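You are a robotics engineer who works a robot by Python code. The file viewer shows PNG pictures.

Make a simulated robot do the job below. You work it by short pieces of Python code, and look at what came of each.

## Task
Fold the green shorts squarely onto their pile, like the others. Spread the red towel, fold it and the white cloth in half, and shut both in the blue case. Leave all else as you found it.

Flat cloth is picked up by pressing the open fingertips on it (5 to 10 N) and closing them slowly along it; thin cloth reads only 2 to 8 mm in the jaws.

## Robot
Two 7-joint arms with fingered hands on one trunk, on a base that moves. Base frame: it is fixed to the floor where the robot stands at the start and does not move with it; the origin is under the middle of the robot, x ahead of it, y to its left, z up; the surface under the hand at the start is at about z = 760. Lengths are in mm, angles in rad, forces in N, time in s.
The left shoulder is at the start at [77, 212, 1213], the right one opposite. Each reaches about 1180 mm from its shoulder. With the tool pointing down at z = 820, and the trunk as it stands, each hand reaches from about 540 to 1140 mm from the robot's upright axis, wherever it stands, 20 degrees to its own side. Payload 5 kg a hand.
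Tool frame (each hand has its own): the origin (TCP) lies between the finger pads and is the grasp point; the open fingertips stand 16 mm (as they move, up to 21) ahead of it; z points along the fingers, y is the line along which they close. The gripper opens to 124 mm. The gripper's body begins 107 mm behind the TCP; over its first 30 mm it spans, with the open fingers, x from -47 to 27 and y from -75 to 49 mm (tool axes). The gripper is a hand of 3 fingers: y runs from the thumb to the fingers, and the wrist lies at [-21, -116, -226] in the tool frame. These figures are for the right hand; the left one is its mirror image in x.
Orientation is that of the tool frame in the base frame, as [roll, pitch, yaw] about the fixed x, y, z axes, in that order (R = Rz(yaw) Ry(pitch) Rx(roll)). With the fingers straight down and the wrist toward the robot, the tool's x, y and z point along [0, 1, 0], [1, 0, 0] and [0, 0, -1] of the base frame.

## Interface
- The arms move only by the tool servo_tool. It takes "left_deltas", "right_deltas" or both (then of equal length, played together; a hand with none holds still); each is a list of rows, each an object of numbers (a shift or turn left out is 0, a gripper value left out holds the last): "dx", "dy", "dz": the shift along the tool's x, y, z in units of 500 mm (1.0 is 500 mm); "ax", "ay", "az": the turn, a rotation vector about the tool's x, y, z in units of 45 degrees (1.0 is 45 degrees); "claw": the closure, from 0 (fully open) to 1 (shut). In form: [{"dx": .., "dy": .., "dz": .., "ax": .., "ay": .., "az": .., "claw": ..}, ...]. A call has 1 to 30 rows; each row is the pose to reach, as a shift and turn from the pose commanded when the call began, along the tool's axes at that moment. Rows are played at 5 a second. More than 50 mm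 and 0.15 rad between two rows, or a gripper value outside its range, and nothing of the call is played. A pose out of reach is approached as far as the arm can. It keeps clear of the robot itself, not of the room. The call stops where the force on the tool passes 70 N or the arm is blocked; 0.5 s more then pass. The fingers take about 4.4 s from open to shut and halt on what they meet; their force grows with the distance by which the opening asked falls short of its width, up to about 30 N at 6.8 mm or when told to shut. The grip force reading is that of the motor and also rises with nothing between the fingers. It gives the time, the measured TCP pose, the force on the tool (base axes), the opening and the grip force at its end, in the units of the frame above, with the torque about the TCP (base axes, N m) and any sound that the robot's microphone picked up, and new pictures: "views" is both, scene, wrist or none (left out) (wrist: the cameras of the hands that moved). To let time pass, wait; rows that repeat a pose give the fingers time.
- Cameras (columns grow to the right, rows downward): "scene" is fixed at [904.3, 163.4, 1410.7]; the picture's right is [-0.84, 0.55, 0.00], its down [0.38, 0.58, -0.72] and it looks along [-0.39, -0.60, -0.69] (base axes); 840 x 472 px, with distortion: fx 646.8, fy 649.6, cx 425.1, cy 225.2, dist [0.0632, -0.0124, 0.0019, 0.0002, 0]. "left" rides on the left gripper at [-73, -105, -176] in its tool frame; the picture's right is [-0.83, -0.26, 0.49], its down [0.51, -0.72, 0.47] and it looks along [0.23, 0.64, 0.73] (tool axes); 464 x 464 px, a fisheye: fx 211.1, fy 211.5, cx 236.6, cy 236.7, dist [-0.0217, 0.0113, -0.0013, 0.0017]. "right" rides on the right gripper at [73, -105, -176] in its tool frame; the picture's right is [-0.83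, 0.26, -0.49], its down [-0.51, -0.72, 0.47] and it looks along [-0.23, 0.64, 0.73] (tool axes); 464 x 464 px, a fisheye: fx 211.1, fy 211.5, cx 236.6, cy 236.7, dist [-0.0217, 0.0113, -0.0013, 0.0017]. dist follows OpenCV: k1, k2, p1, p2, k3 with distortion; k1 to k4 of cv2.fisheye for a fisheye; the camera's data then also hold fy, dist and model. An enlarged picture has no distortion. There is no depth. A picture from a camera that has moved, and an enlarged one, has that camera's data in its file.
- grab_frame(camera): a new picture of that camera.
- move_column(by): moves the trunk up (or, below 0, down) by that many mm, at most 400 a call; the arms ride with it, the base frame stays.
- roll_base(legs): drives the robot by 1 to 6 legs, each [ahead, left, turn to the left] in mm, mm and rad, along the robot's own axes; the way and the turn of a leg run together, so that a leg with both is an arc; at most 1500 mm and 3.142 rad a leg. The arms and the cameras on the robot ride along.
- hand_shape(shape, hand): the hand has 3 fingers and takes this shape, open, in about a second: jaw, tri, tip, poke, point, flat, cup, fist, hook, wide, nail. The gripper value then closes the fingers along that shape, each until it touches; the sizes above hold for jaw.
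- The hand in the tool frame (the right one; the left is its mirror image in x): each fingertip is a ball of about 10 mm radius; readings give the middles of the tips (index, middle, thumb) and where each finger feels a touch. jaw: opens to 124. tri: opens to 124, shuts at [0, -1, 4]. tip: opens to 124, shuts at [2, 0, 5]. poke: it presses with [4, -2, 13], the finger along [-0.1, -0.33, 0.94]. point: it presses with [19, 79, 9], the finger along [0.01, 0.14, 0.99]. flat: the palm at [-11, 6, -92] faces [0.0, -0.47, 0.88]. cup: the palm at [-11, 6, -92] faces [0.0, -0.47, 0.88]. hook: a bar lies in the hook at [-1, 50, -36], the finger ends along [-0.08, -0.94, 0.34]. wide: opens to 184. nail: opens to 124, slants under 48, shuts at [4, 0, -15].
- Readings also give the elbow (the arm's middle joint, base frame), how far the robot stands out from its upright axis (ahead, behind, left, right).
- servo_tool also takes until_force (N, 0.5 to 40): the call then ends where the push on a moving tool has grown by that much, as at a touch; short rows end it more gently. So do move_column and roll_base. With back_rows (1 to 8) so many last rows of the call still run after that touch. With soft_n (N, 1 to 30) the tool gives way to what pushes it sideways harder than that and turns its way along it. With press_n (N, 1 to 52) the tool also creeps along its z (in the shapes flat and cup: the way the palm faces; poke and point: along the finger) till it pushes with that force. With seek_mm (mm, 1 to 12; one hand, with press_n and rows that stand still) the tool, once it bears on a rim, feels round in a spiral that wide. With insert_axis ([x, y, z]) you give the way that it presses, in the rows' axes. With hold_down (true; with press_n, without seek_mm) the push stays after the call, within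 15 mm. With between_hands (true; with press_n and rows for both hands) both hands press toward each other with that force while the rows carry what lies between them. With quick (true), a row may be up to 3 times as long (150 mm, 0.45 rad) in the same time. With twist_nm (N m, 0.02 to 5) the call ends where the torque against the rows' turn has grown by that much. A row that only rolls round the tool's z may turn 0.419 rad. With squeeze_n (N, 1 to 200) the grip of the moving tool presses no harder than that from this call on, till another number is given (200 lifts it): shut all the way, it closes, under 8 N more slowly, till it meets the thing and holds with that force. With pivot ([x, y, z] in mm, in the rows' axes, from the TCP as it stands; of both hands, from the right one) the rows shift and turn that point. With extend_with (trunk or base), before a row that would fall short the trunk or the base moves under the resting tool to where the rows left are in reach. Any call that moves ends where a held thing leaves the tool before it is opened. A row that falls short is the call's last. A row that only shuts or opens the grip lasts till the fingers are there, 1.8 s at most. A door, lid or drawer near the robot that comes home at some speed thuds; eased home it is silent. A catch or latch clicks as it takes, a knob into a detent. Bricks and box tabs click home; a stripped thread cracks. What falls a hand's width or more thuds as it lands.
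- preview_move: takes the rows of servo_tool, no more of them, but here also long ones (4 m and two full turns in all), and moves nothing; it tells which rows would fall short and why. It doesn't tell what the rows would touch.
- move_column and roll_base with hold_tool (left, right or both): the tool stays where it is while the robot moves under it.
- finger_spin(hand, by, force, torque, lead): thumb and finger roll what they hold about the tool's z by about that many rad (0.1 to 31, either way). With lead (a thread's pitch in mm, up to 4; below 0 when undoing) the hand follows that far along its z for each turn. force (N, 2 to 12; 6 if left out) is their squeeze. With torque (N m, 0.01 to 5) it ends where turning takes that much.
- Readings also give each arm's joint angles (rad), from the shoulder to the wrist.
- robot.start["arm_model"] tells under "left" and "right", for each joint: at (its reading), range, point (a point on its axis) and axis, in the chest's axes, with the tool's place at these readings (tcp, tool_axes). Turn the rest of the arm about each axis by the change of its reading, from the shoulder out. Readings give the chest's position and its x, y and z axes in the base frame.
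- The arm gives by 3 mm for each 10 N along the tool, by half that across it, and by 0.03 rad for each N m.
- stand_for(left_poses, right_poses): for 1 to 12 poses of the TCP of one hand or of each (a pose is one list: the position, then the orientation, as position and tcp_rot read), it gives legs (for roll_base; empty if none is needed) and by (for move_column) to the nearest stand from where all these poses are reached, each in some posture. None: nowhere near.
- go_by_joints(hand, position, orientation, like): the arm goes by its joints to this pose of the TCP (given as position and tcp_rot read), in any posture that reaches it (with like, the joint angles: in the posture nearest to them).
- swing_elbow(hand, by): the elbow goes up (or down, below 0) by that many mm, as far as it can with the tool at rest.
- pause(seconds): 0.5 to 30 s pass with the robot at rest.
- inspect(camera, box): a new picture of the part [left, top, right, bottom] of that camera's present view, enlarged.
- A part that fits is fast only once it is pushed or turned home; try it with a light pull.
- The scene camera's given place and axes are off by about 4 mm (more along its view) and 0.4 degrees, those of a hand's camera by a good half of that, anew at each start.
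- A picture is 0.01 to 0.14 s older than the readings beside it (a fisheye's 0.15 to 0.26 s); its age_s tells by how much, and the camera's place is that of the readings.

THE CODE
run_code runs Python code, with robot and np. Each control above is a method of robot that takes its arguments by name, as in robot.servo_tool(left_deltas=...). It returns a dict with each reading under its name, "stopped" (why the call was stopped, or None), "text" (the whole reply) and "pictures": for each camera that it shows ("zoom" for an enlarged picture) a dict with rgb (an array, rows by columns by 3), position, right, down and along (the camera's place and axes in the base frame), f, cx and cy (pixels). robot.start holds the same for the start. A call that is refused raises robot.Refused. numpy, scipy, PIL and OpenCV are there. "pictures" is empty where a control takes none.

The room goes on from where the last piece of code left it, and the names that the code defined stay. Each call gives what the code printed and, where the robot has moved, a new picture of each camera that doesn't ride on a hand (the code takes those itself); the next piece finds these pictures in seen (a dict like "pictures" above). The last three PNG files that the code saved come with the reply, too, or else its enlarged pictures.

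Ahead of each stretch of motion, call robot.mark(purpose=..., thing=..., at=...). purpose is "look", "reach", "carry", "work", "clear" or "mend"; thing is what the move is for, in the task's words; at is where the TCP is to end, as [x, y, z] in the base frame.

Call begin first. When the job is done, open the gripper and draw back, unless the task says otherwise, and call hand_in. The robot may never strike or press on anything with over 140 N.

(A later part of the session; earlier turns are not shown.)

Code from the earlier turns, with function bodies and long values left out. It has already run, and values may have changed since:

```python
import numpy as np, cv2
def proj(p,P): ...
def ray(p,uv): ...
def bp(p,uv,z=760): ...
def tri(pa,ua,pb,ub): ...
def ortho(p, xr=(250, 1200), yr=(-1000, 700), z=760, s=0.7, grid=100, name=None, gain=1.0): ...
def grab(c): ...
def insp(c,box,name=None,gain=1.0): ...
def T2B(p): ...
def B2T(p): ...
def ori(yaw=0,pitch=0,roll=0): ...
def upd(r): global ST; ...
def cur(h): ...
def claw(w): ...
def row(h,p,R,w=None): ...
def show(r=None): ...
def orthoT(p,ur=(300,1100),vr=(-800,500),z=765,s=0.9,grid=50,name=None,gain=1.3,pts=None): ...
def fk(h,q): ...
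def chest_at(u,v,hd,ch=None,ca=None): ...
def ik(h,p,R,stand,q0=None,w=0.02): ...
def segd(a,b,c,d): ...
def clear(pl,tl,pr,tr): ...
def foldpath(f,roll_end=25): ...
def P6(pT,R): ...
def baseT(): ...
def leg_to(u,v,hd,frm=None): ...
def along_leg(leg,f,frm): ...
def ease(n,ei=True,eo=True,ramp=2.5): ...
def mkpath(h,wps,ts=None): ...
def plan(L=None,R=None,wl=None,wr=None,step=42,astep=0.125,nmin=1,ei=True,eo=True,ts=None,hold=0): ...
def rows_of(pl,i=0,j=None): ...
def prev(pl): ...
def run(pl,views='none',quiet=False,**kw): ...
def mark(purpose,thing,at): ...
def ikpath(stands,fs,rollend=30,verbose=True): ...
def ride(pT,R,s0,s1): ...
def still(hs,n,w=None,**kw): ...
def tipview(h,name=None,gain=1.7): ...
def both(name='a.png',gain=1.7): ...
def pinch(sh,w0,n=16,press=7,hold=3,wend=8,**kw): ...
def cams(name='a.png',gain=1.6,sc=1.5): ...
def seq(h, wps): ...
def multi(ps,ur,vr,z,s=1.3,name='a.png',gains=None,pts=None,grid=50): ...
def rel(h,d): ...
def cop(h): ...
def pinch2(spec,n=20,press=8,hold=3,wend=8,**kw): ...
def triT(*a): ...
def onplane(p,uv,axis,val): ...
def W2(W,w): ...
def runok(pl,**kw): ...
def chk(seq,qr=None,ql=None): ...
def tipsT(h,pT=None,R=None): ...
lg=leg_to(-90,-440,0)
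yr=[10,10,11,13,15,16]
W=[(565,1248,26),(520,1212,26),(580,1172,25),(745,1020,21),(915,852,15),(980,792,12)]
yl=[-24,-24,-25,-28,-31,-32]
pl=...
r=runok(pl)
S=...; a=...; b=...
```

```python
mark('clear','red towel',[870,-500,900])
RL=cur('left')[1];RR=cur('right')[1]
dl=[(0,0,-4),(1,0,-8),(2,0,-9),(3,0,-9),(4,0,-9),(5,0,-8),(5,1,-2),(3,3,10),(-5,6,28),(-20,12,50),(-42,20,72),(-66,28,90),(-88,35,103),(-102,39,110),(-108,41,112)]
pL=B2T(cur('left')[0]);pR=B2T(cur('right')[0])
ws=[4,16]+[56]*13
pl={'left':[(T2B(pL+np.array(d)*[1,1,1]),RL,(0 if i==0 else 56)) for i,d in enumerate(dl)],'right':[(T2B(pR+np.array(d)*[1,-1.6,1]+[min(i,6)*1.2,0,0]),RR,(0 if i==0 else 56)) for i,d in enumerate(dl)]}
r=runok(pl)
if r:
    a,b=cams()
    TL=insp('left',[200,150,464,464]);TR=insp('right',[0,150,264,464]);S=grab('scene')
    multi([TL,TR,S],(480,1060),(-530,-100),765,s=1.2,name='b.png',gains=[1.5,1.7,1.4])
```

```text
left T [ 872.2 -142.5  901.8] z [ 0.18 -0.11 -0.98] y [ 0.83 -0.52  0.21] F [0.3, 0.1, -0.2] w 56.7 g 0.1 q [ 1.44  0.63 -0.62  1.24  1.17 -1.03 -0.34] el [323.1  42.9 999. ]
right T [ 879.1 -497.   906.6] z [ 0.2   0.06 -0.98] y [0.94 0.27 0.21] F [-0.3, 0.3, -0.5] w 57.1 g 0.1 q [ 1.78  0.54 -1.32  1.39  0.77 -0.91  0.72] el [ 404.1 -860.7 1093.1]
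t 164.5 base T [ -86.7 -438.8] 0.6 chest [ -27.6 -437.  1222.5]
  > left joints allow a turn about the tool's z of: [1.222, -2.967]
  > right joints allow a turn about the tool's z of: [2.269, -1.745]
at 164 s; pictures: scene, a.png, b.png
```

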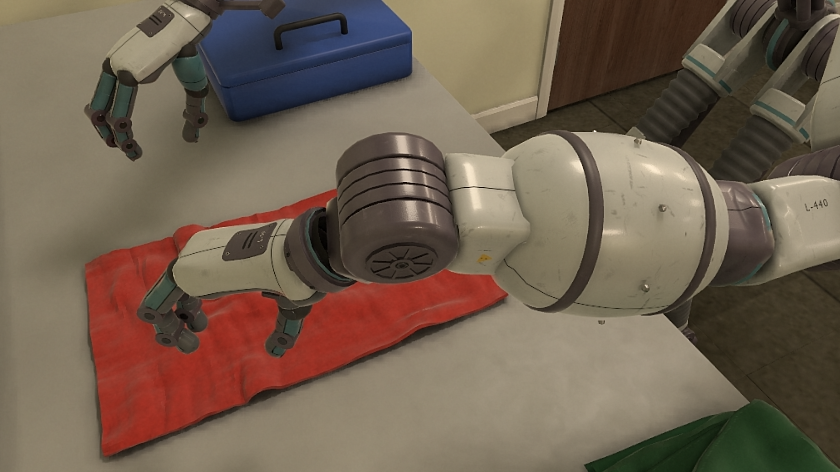

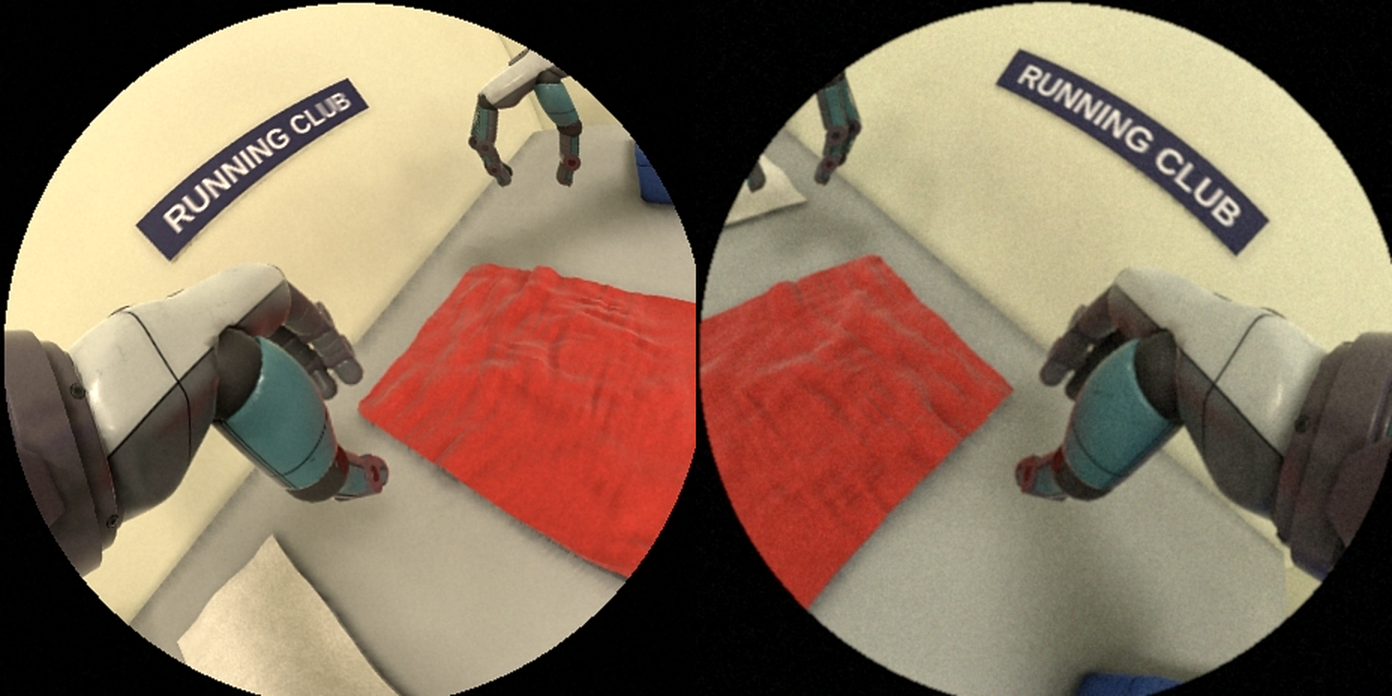

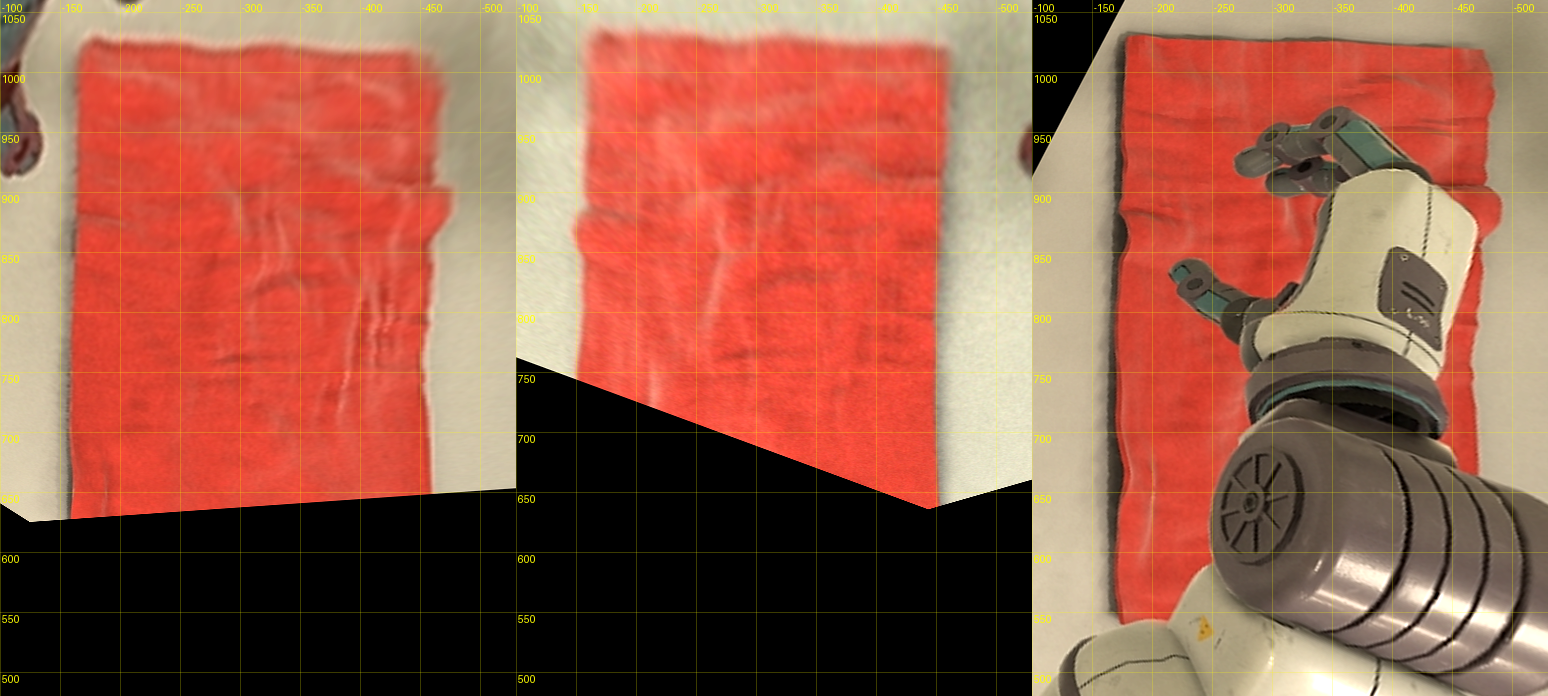

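```python
mark('reach','red towel',[785,-426,780])
pl=plan(L=[([800,-178,845],ori(-6,2)),([787,-184,812],ori(0))],R=[([797,-436,848],ori(3,2)),([785,-426,815],ori(0))],wl=66,wr=66,step=26,ts=[.72,1])
r=runok(pl)
if r:
    a,b=cams()
    TL=insp('left',[150,150,464,464]);TR=insp('right',[0,150,314,464]);S=grab('scene')
    multi([TL,TR,S],(480,1060),(-530,-100),765,s=1.2,name='b.png',gains=[1.5,1.7,1.4],pts=tipsT('left')+tipsT('right'))
```

```text
left T [ 786.9 -183.9  811.8] z [-0.  0. -1.] y [ 1.  0. -0.] F [-0.2, 0.2, -0.2] w 64.0 g 0.0 q [ 1.29  0.63 -0.71  1.55  0.59 -1.27  0.56] el [287.4  38.7 948. ]
right T [ 784.4 -425.7  815.7] z [-0. -0. -1.] y [ 1.    0.01 -0.  ] F [-0.1, 0.1, 0.1] w 64.3 g 0.1 q [ 1.69  0.42 -1.35  1.48  0.64 -1.27  1.1 ] el [ 412.  -807.6 1047. ]
t 166.9 base T [ -86.7 -438.8] 0.6 chest [ -27.8 -437.1 1222.8]
  > left joints allow a turn about the tool's z of: [2.443, -1.396]
  > right joints allow a turn about the tool's z of: [2.094, -2.269]
at 167 s; pictures: scene, a.png, b.png
```

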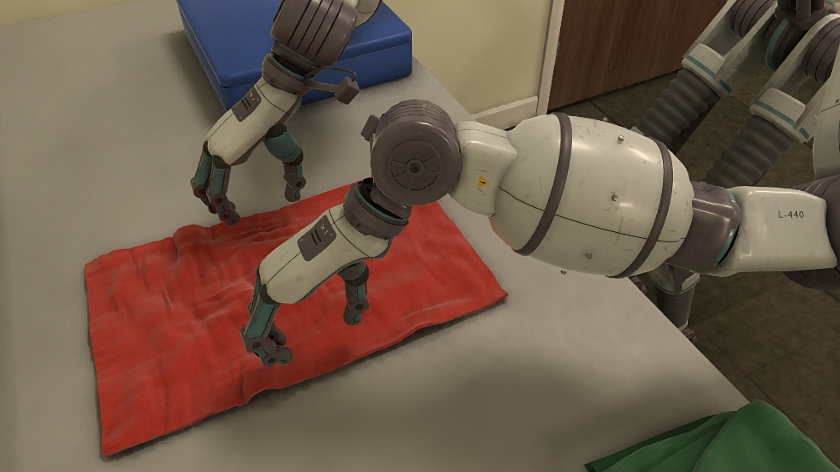

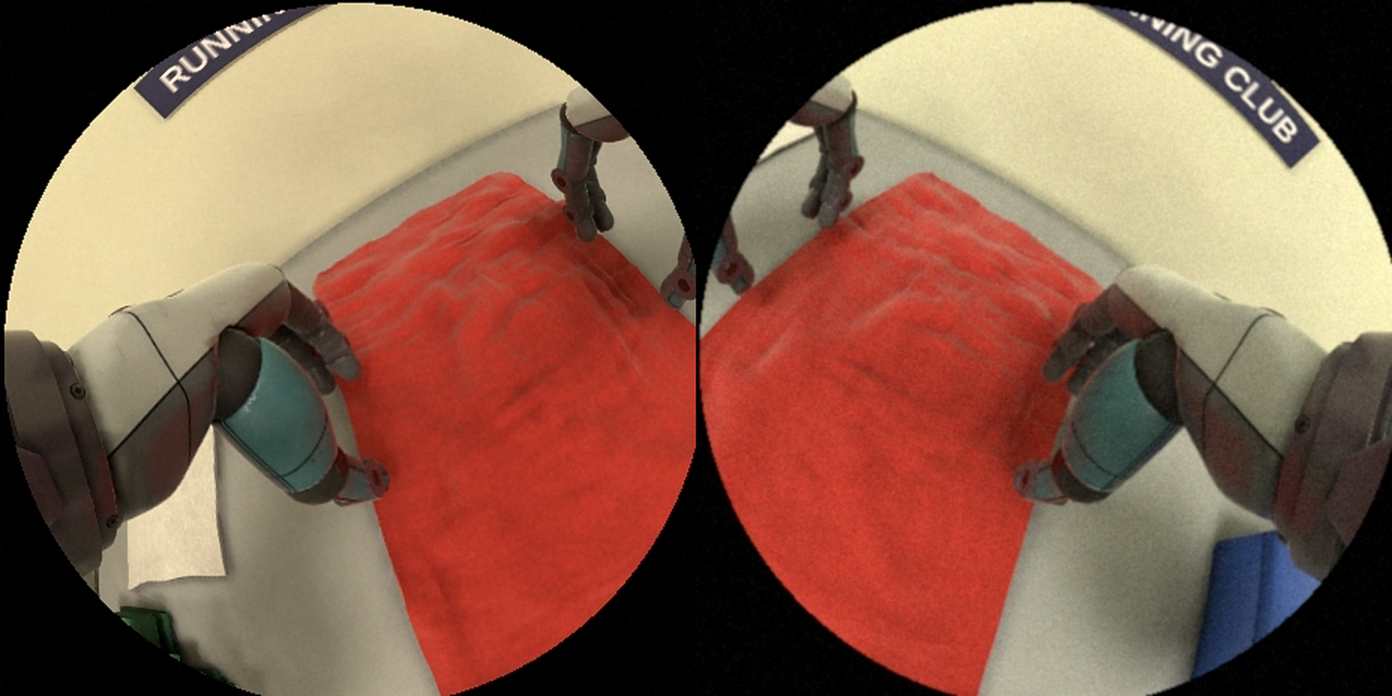

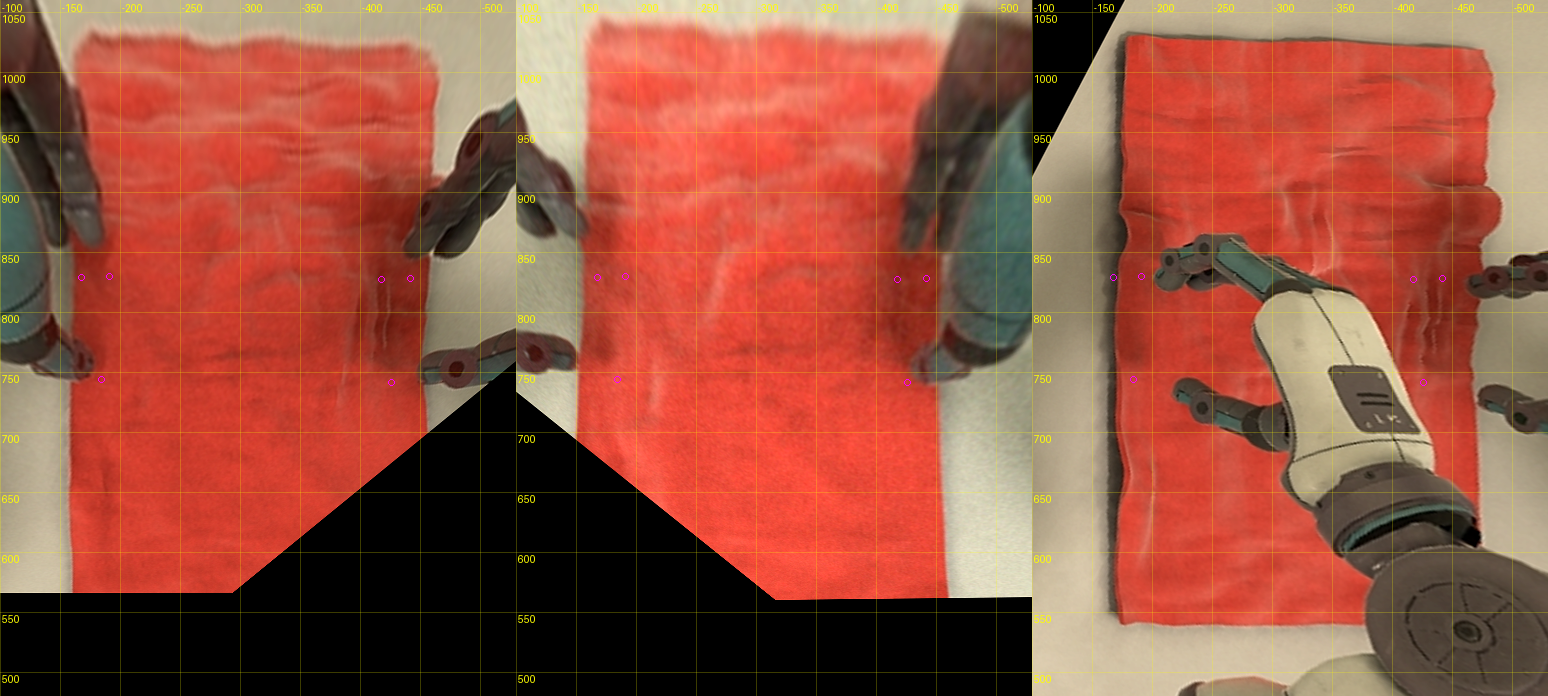

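```python
pl=plan(L=[([790,-186,774],ori(0))],R=[([789,-427,782],ori(0))],step=13)
r=run(pl,quiet=True)
r=upd(robot.servo_tool(left_deltas=[{'dz':0.0}]*4,right_deltas=[{'dz':0.0}]*4,press_n=7));show(r)
print(cop('left'),cop('right'))
```

```text
left T [ 789.6 -185.7  773.2] z [ 0.  0. -1.] y [1. 0. 0.] F [0.8, 0.6, 6.6] w 65.3 g 0.1 q [ 1.25  0.61 -0.72  1.5   0.56 -1.21  0.56] el [282.4  30.1 935.1]
right T [ 788.9 -426.6  782.1] z [ 0.01 -0.   -1.  ] y [ 1.   -0.    0.01] F [0.0, -0.3, 6.3] w 65.5 g 0.0 q [ 1.65  0.4  -1.37  1.43  0.6  -1.22  1.12] el [ 408.2 -800.8 1032.9]
t 169.5 base T [ -86.7 -438.8] 0.6 chest [ -29.6 -437.4 1224.2]
  > left_mean force: [0.78, 0.53, 4.96]
  > right_mean force: [-0.35, -0.01, 4.92]
  > left joints allow a turn about the tool's z of: [2.094, -1.571]
  > right joints allow a turn about the tool's z of: [1.92, -2.094]
(array([ -6.6, -19.4]), array([ 0.7,  0.7, -6.6])) (array([-3.1, 22.6]), array([-0.3,  0.1, -6.3]))
at 170 s; pictures: scene
```

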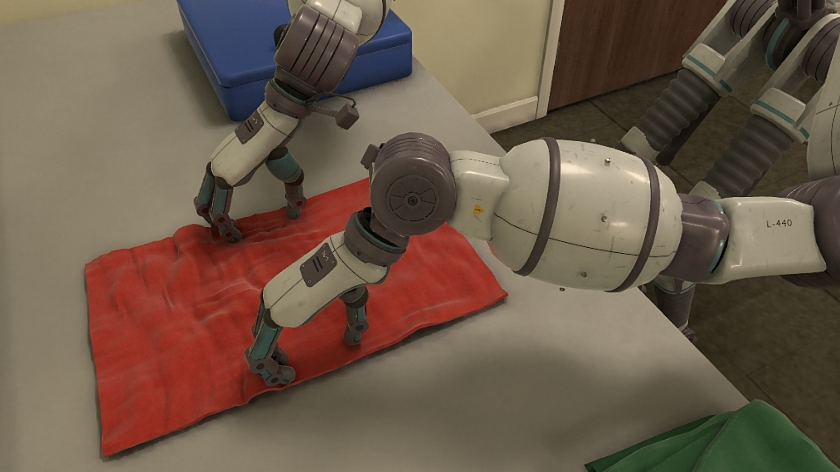

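```python
mark('work','red towel',[600,-427,797])
r=pinch2({'left':(65,0,.005),'right':(65,0,-.006)},n=14,press=7,hold=2);show(r)
a,b=cams()
S=grab('scene');orthoT(S,ur=(480,1060),vr=(-530,-100),z=765,s=1.3,name='b.png')
```

```text
left T [ 789.6 -186.   771.7] z [-0. -0. -1.] y [ 1. -0. -0.] F [1.0, -0.1, 7.2] w 8.6 g 29.9 q [ 1.25  0.61 -0.72  1.49  0.57 -1.2   0.55] el [281.5  30.2 934.1]
right T [ 789.2 -427.2  780.6] z [ 0.01  0.   -1.  ] y [ 1.   -0.    0.01] F [0.1, -0.8, 7.8] w 8.8 g 29.9 q [ 1.64  0.41 -1.36  1.44  0.6  -1.21  1.12] el [ 406.2 -802.2 1030.2]
t 176.8 base T [ -86.7 -438.8] 0.6 chest [ -29.9 -437.6 1224.2]
  > left_mean force: [0.29, 0.2, 6.77]
  > right_mean force: [0.06, 0.03, 6.73]
  > left joints allow a turn about the tool's z of: [2.094, -1.571]
  > right joints allow a turn about the tool's z of: [1.92, -2.269]
at 177 s; pictures: scene, a.png, b.png
```

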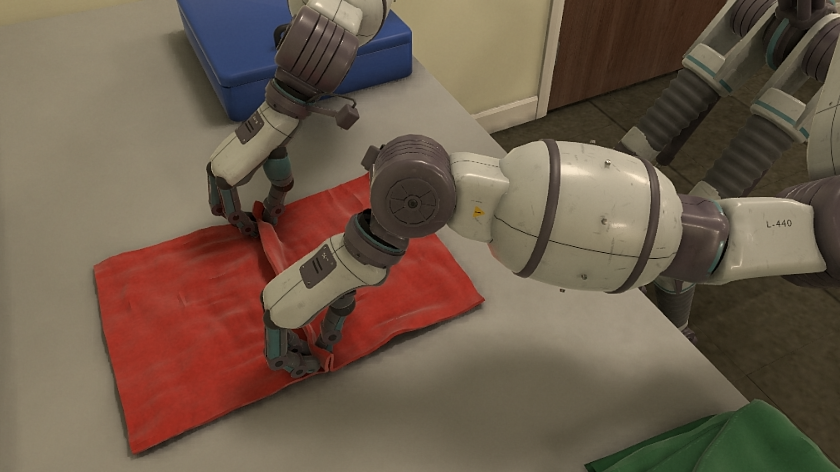

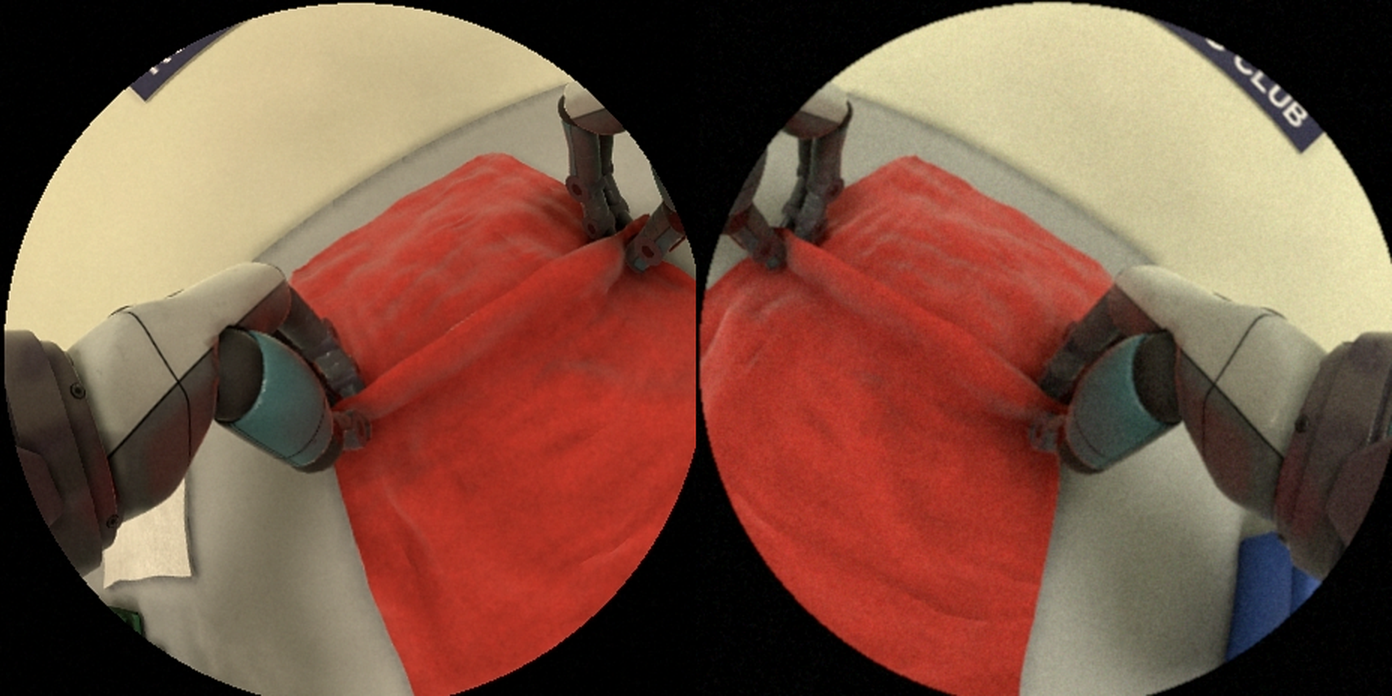

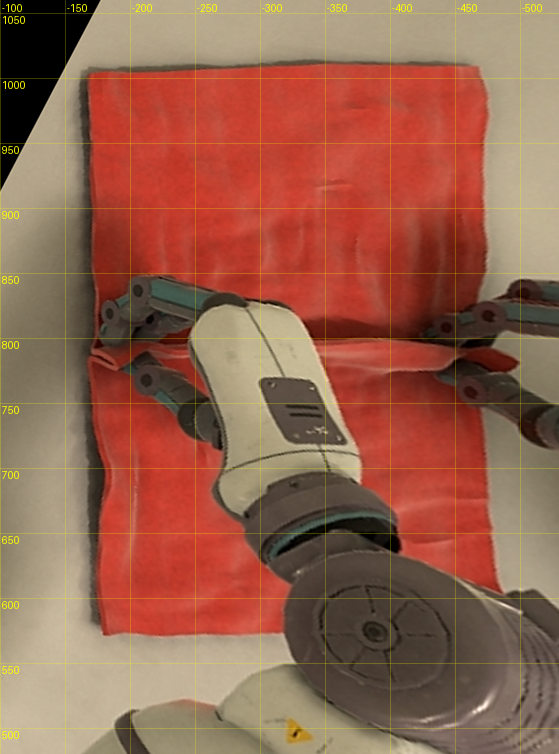

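```python
pl=plan(L=[([792,-186,850],ori(0,6)),([815,-185,960],ori(0,28)),([850,-185,1018],ori(0,42))],R=[([792,-427,857],ori(0,6)),([815,-428,965],ori(0,28)),([850,-428,1022],ori(0,42))],step=30)
r=runok(pl)
if r:
    a,b=cams()
    insp('scene',[60,40,460,440],'b.png',1.5)
```

```text
left T [ 851.3 -184.7 1012.8] z [ 0.66  0.01 -0.75] y [0.75 0.   0.66] F [-0.2, -1.0, -0.6] w 5.9 g 30.0 q [ 1.22  0.65 -0.56  1.77  0.1  -0.88  0.76] el [266.   50.7 935.7]
right T [ 850.8 -426.3 1016. ] z [ 0.66  0.   -0.75] y [0.75 0.   0.66] F [-0.8, 2.2, -2.0] w 5.9 g 30.3 q [ 1.75  0.49 -1.35  1.7  -0.03 -1.2   1.39] el [ 409.8 -840.1 1077.9]
t 179.7 base T [ -86.7 -438.8] 0.6 chest [ -28.  -437.4 1223.1]
  > left joints allow a turn about the tool's z of: [4.014, -1.571]
  > right joints allow a turn about the tool's z of: [2.269, -1.396]
at 182 s; pictures: scene, a.png, b.png
```

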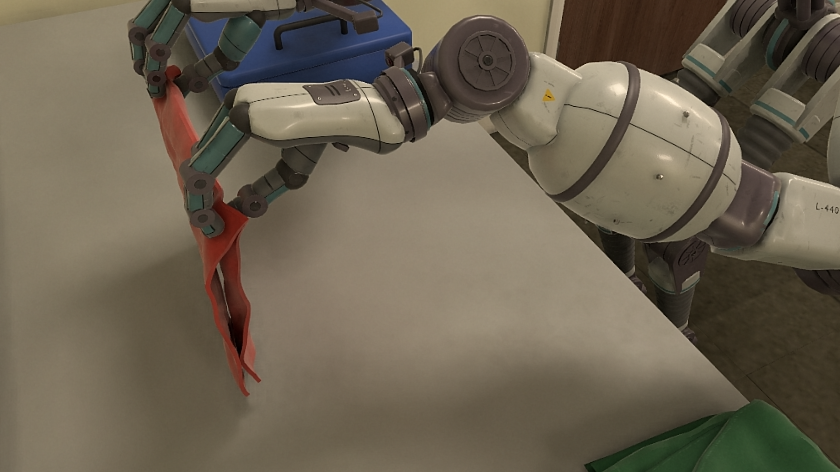

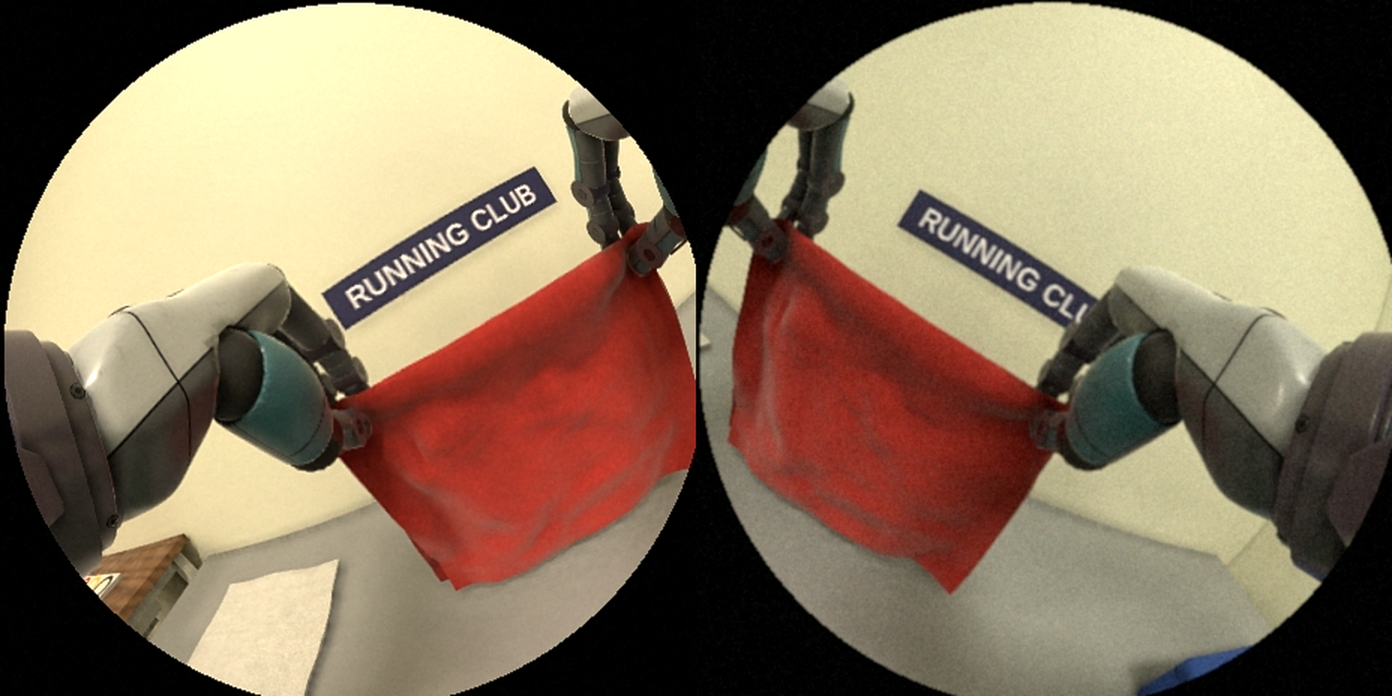

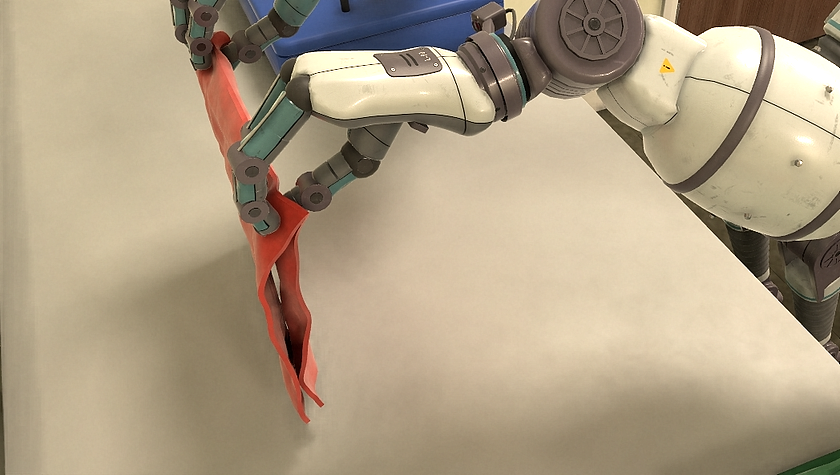

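```python
W=[(838,990,43),(775,966,45),(690,895,48),(615,825,50),(585,797,50)]
pl=plan(L=[([u,-185,z-4],ori(0,p)) for u,z,p in W],R=[([u,-426,z+2],ori(0,p)) for u,z,p in W],step=22)
r=runok(pl)
if r:
    a,b=cams()
    S=grab('scene');orthoT(S,ur=(480,900),vr=(-530,-100),z=770,s=1.8,name='b.png')
```

```text
left T [ 585.2 -184.   792.5] z [ 0.77 -0.   -0.64] y [ 0.64 -0.    0.77] F [0.0, -1.7, -0.3] w 5.9 g 30.3 q [ 0.3   0.57 -0.24  2.13 -0.68 -0.51  1.15] el [-62.3  26.1 807.8]
right T [ 585.5 -426.6  798. ] z [ 0.76  0.   -0.64] y [0.64 0.   0.76] F [-0.7, 3.0, -1.9] w 5.9 g 30.6 q [ 1.33  0.59 -1.63  2.05 -0.73 -1.52  1.68] el [ 295.9 -883.2  928.1]
t 186.9 base T [ -86.7 -438.8] 0.6 chest [ -28.1 -437.2 1223.9]
  > left joints allow a turn about the tool's z of: [1.396, -1.571]
  > right joints allow a turn about the tool's z of: [2.793, -5.585]
at 187 s; pictures: scene, a.png, b.png
```

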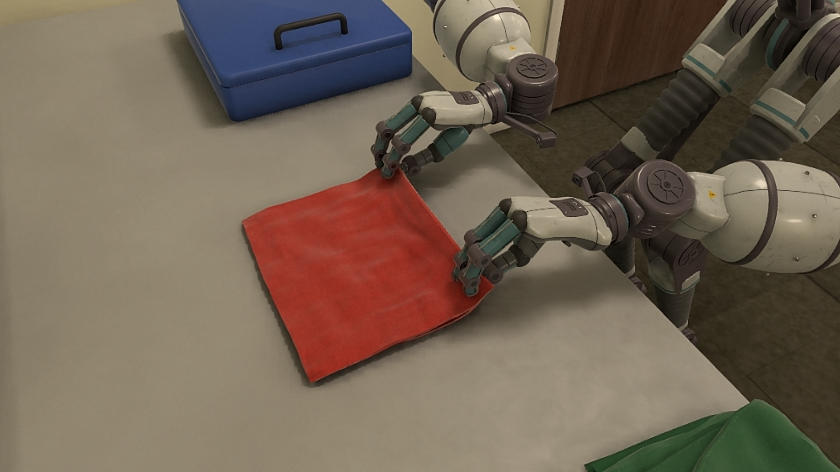

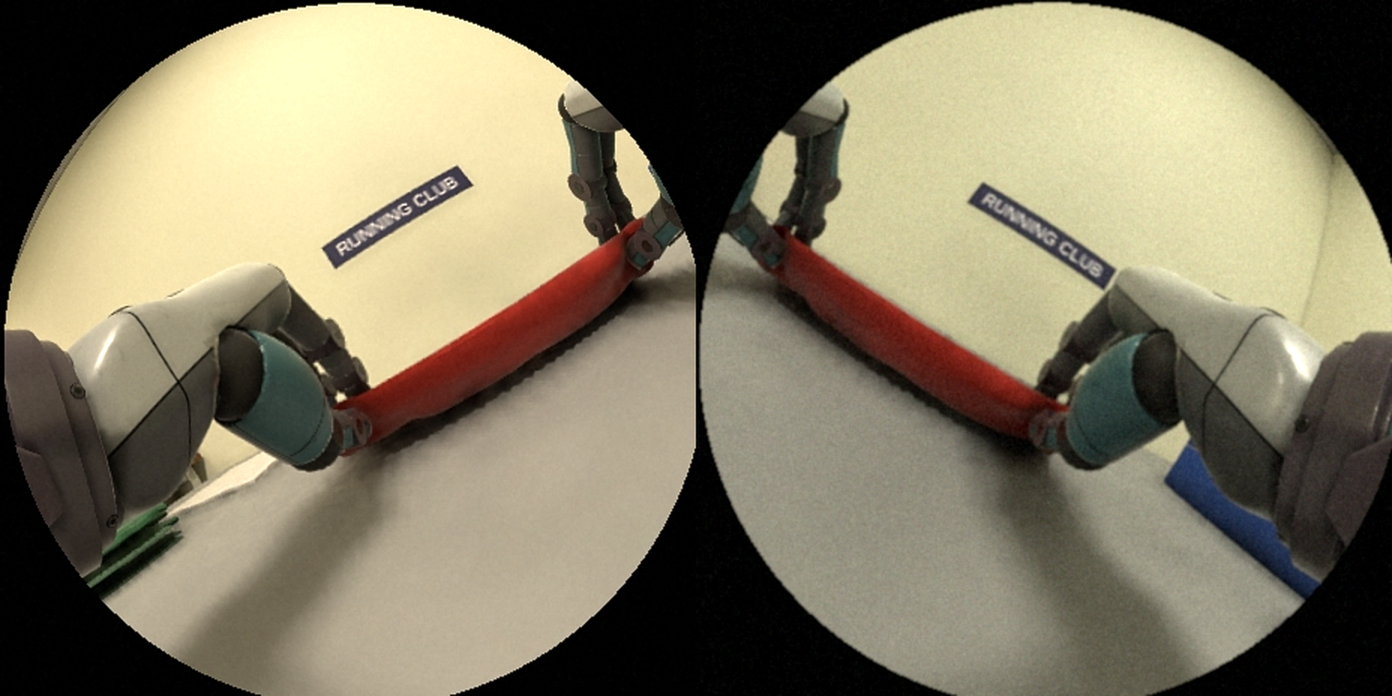

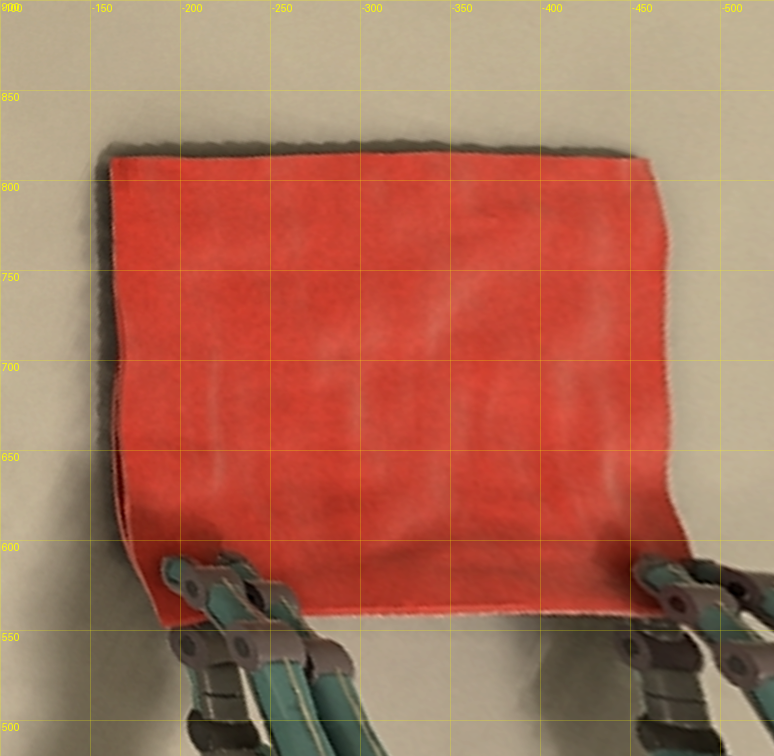

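```python
insp('scene',[280,300,450,400],'a.png',1.6)
insp('scene',[225,180,345,300],'b.png',1.6)
```

```text
at 187 s; pictures: a.png, b.png
```

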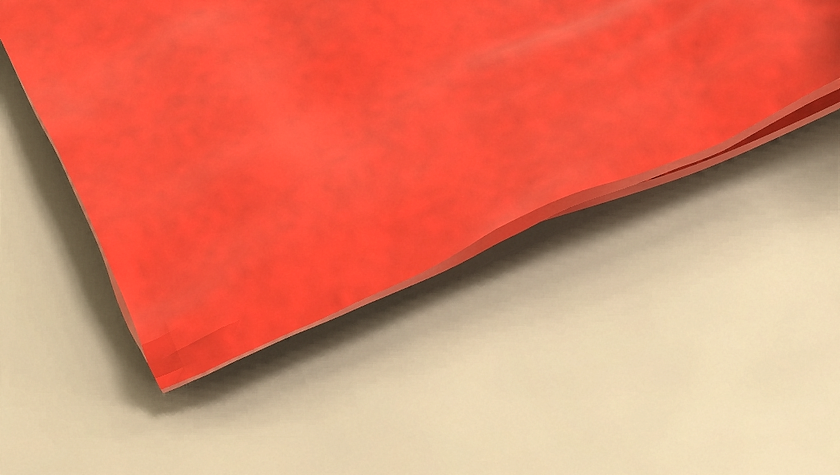

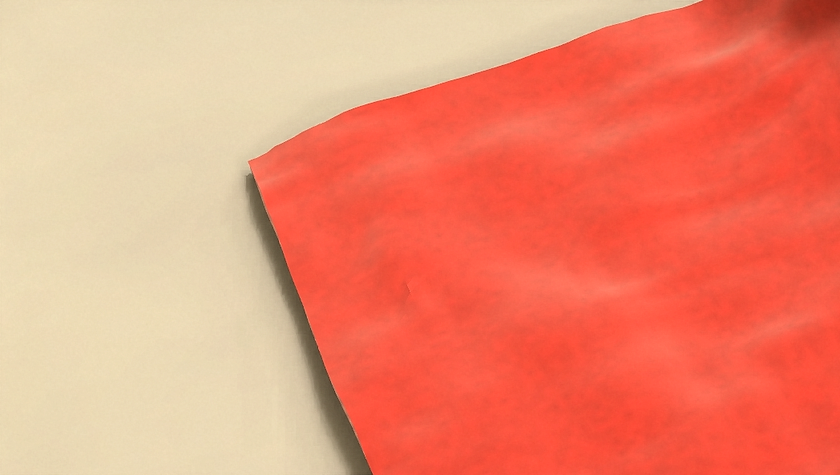

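```python
mark('clear','red towel',[640,-430,925])
W=[(586,799,50),(587,802,50),(587,804,50),(584,806,50),(574,807,50),(560,807,49),(546,809,47),(536,816,43),(533,832,37),(540,855,30),(557,880,23),(582,902,16),(612,917,10),(640,925,5),(660,929,2),(668,930,0)]
w=[22]*7+[52]*9
pl={'left':[(T2B([u,-185-25*max(0,i-7)/8,z-4]),ori(0,p),ww) for i,((u,z,p),ww) in enumerate(zip(W,w))],'right':[(T2B([u,-426-14*max(0,i-7)/8,z+2]),ori(0,p),ww) for i,((u,z,p),ww) in enumerate(zip(W,w))]}
r=runok(pl)
if r:
    a,b=cams()
    S=grab('scene');multi([a,b,S],(500,900),(-520,-110),770,s=1.3,name='b.png',gains=[1.5,1.7,1.4])
```

```text
left T [ 668.6 -209.8  926.1] z [-0.  0. -1.] y [ 1. -0. -0.] F [0.1, 0.3, -0.3] w 49.6 g 0.1 q [ 1.19  0.65 -0.5   1.97  0.59 -1.64  0.62] el [256.6  53.4 931. ]
right T [ 667.  -440.6  932.6] z [ 0. -0. -1.] y [ 1. -0.  0.] F [-0.2, -0.1, 0.2] w 50.4 g 0.0 q [ 1.62  0.52 -1.13  1.9   0.63 -1.63  1.14] el [ 386.2 -854.7 1035.1]
t 190.6 base T [ -86.7 -438.8] 0.6 chest [ -28.2 -437.1 1223.5]
  > left joints allow a turn about the tool's z of: [3.665, -0.698]
  > right joints allow a turn about the tool's z of: [1.745, -4.014]
at 191 s; pictures: scene, a.png, b.png
```

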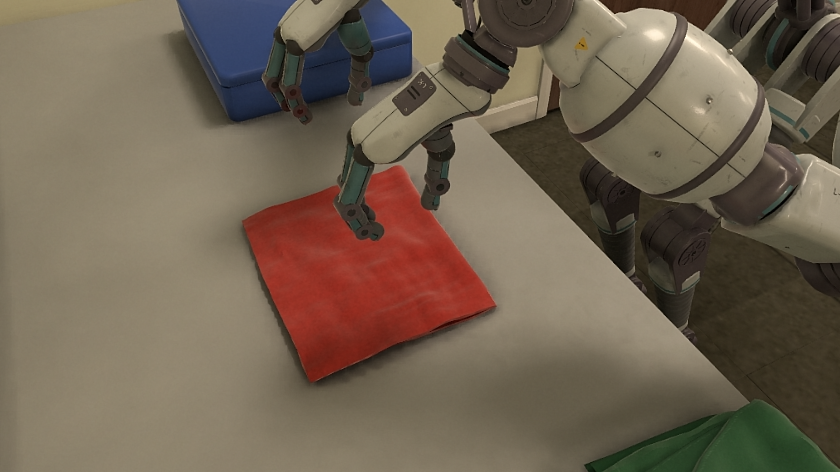

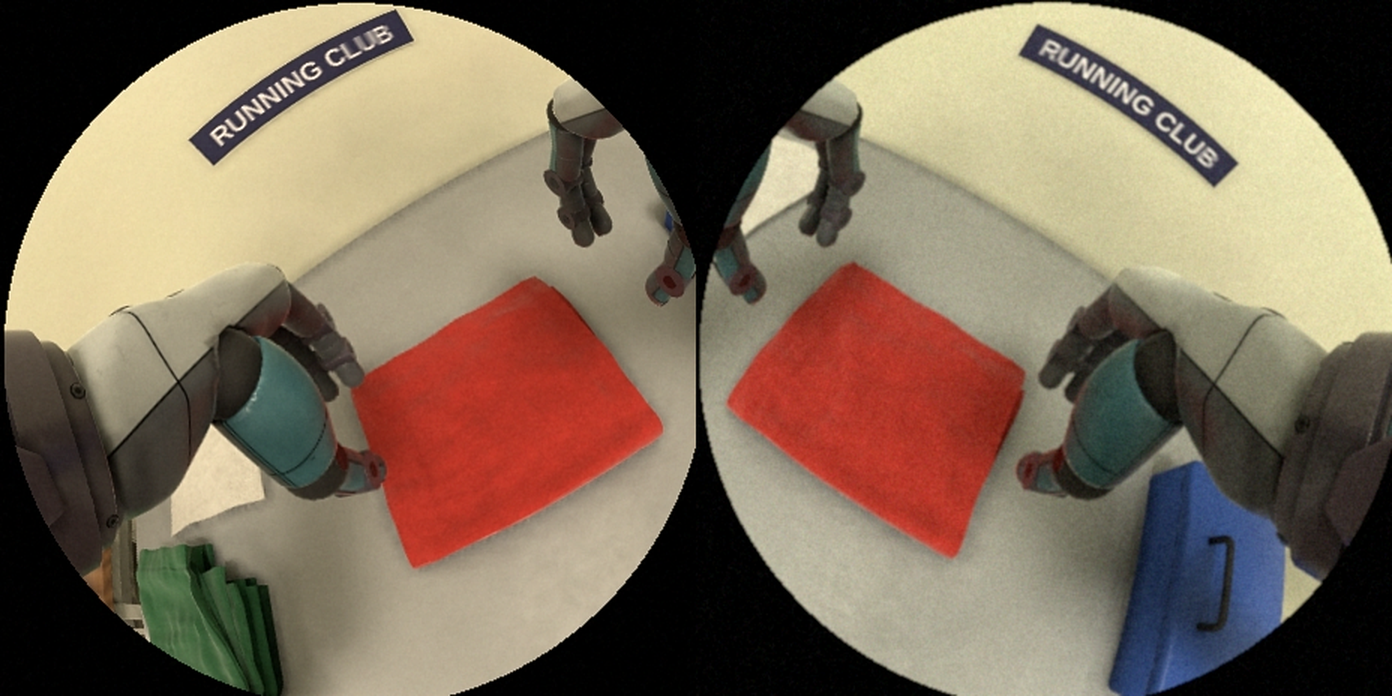

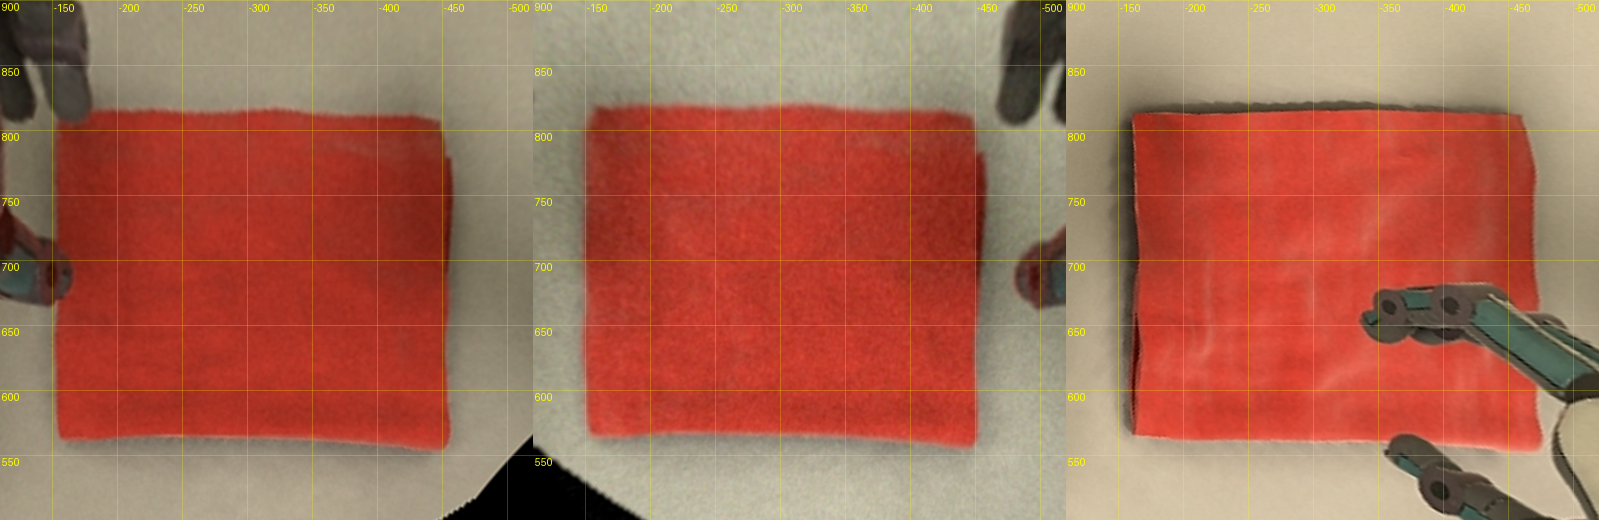

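```python
insp('right',[185,225,235,300],'a.png',2.2)
insp('left',[335,170,395,230],'b.png',2.0)
insp('scene',[400,270,510,350],'c.png',1.6)
```

```text
at 191 s; pictures: a.png, b.png, c.png
```

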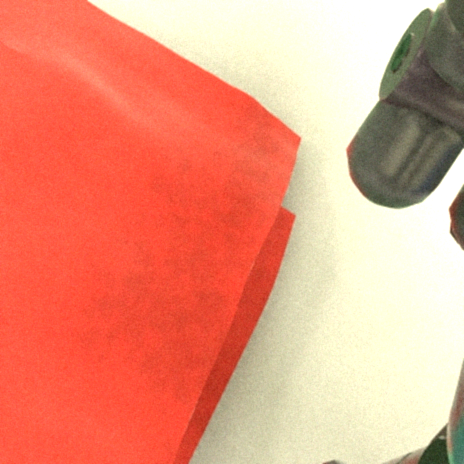

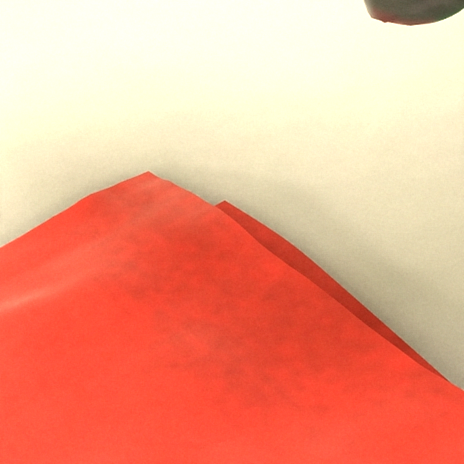

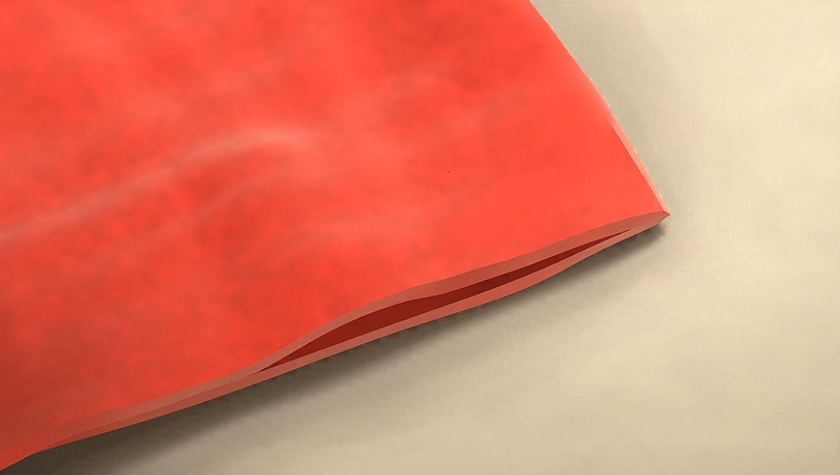

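```python
mark('reach','white cloth',[860,58,778])
lg=leg_to(-55,62,0.3);print(lg)
r=upd(robot.roll_base(legs=[lg]));show(r)
a,b=grab('left'),grab('right')
WL=insp('left',[210,150,420,340]);WR=insp('right',[50,150,260,340])
multi([WL,WR],(660,1060),(-20,380),763,s=1.8,name='b.png',gains=[1.2,1.3])
Ts=insp('right',[250,330,464,464],'c.png',1.8)
```

```text
[35.625895777258606, 500.53660728011823, -0.0052104136236484425]
left T [702.6 289.  925.3] z [-0.  0. -1.] y [ 1.   -0.01 -0.  ] F [0.2, 0.5, -0.2] w 49.6 g 0.0 q [ 1.19  0.65 -0.5   1.97  0.59 -1.64  0.62] el [290.3 552.3 931. ]
right T [700.6  58.2 932.9] z [ 0.01 -0.   -1.  ] y [ 1.   -0.    0.01] F [0.1, 0.3, -0.1] w 50.4 g 0.1 q [ 1.62  0.52 -1.13  1.91  0.63 -1.63  1.14] el [ 419.1 -357.  1035.9]
t 195.4 base T [-53.3  61.6] 0.2 chest [   5.6   62.7 1223.3]
at 195 s; pictures: scene, b.png, c.png
```

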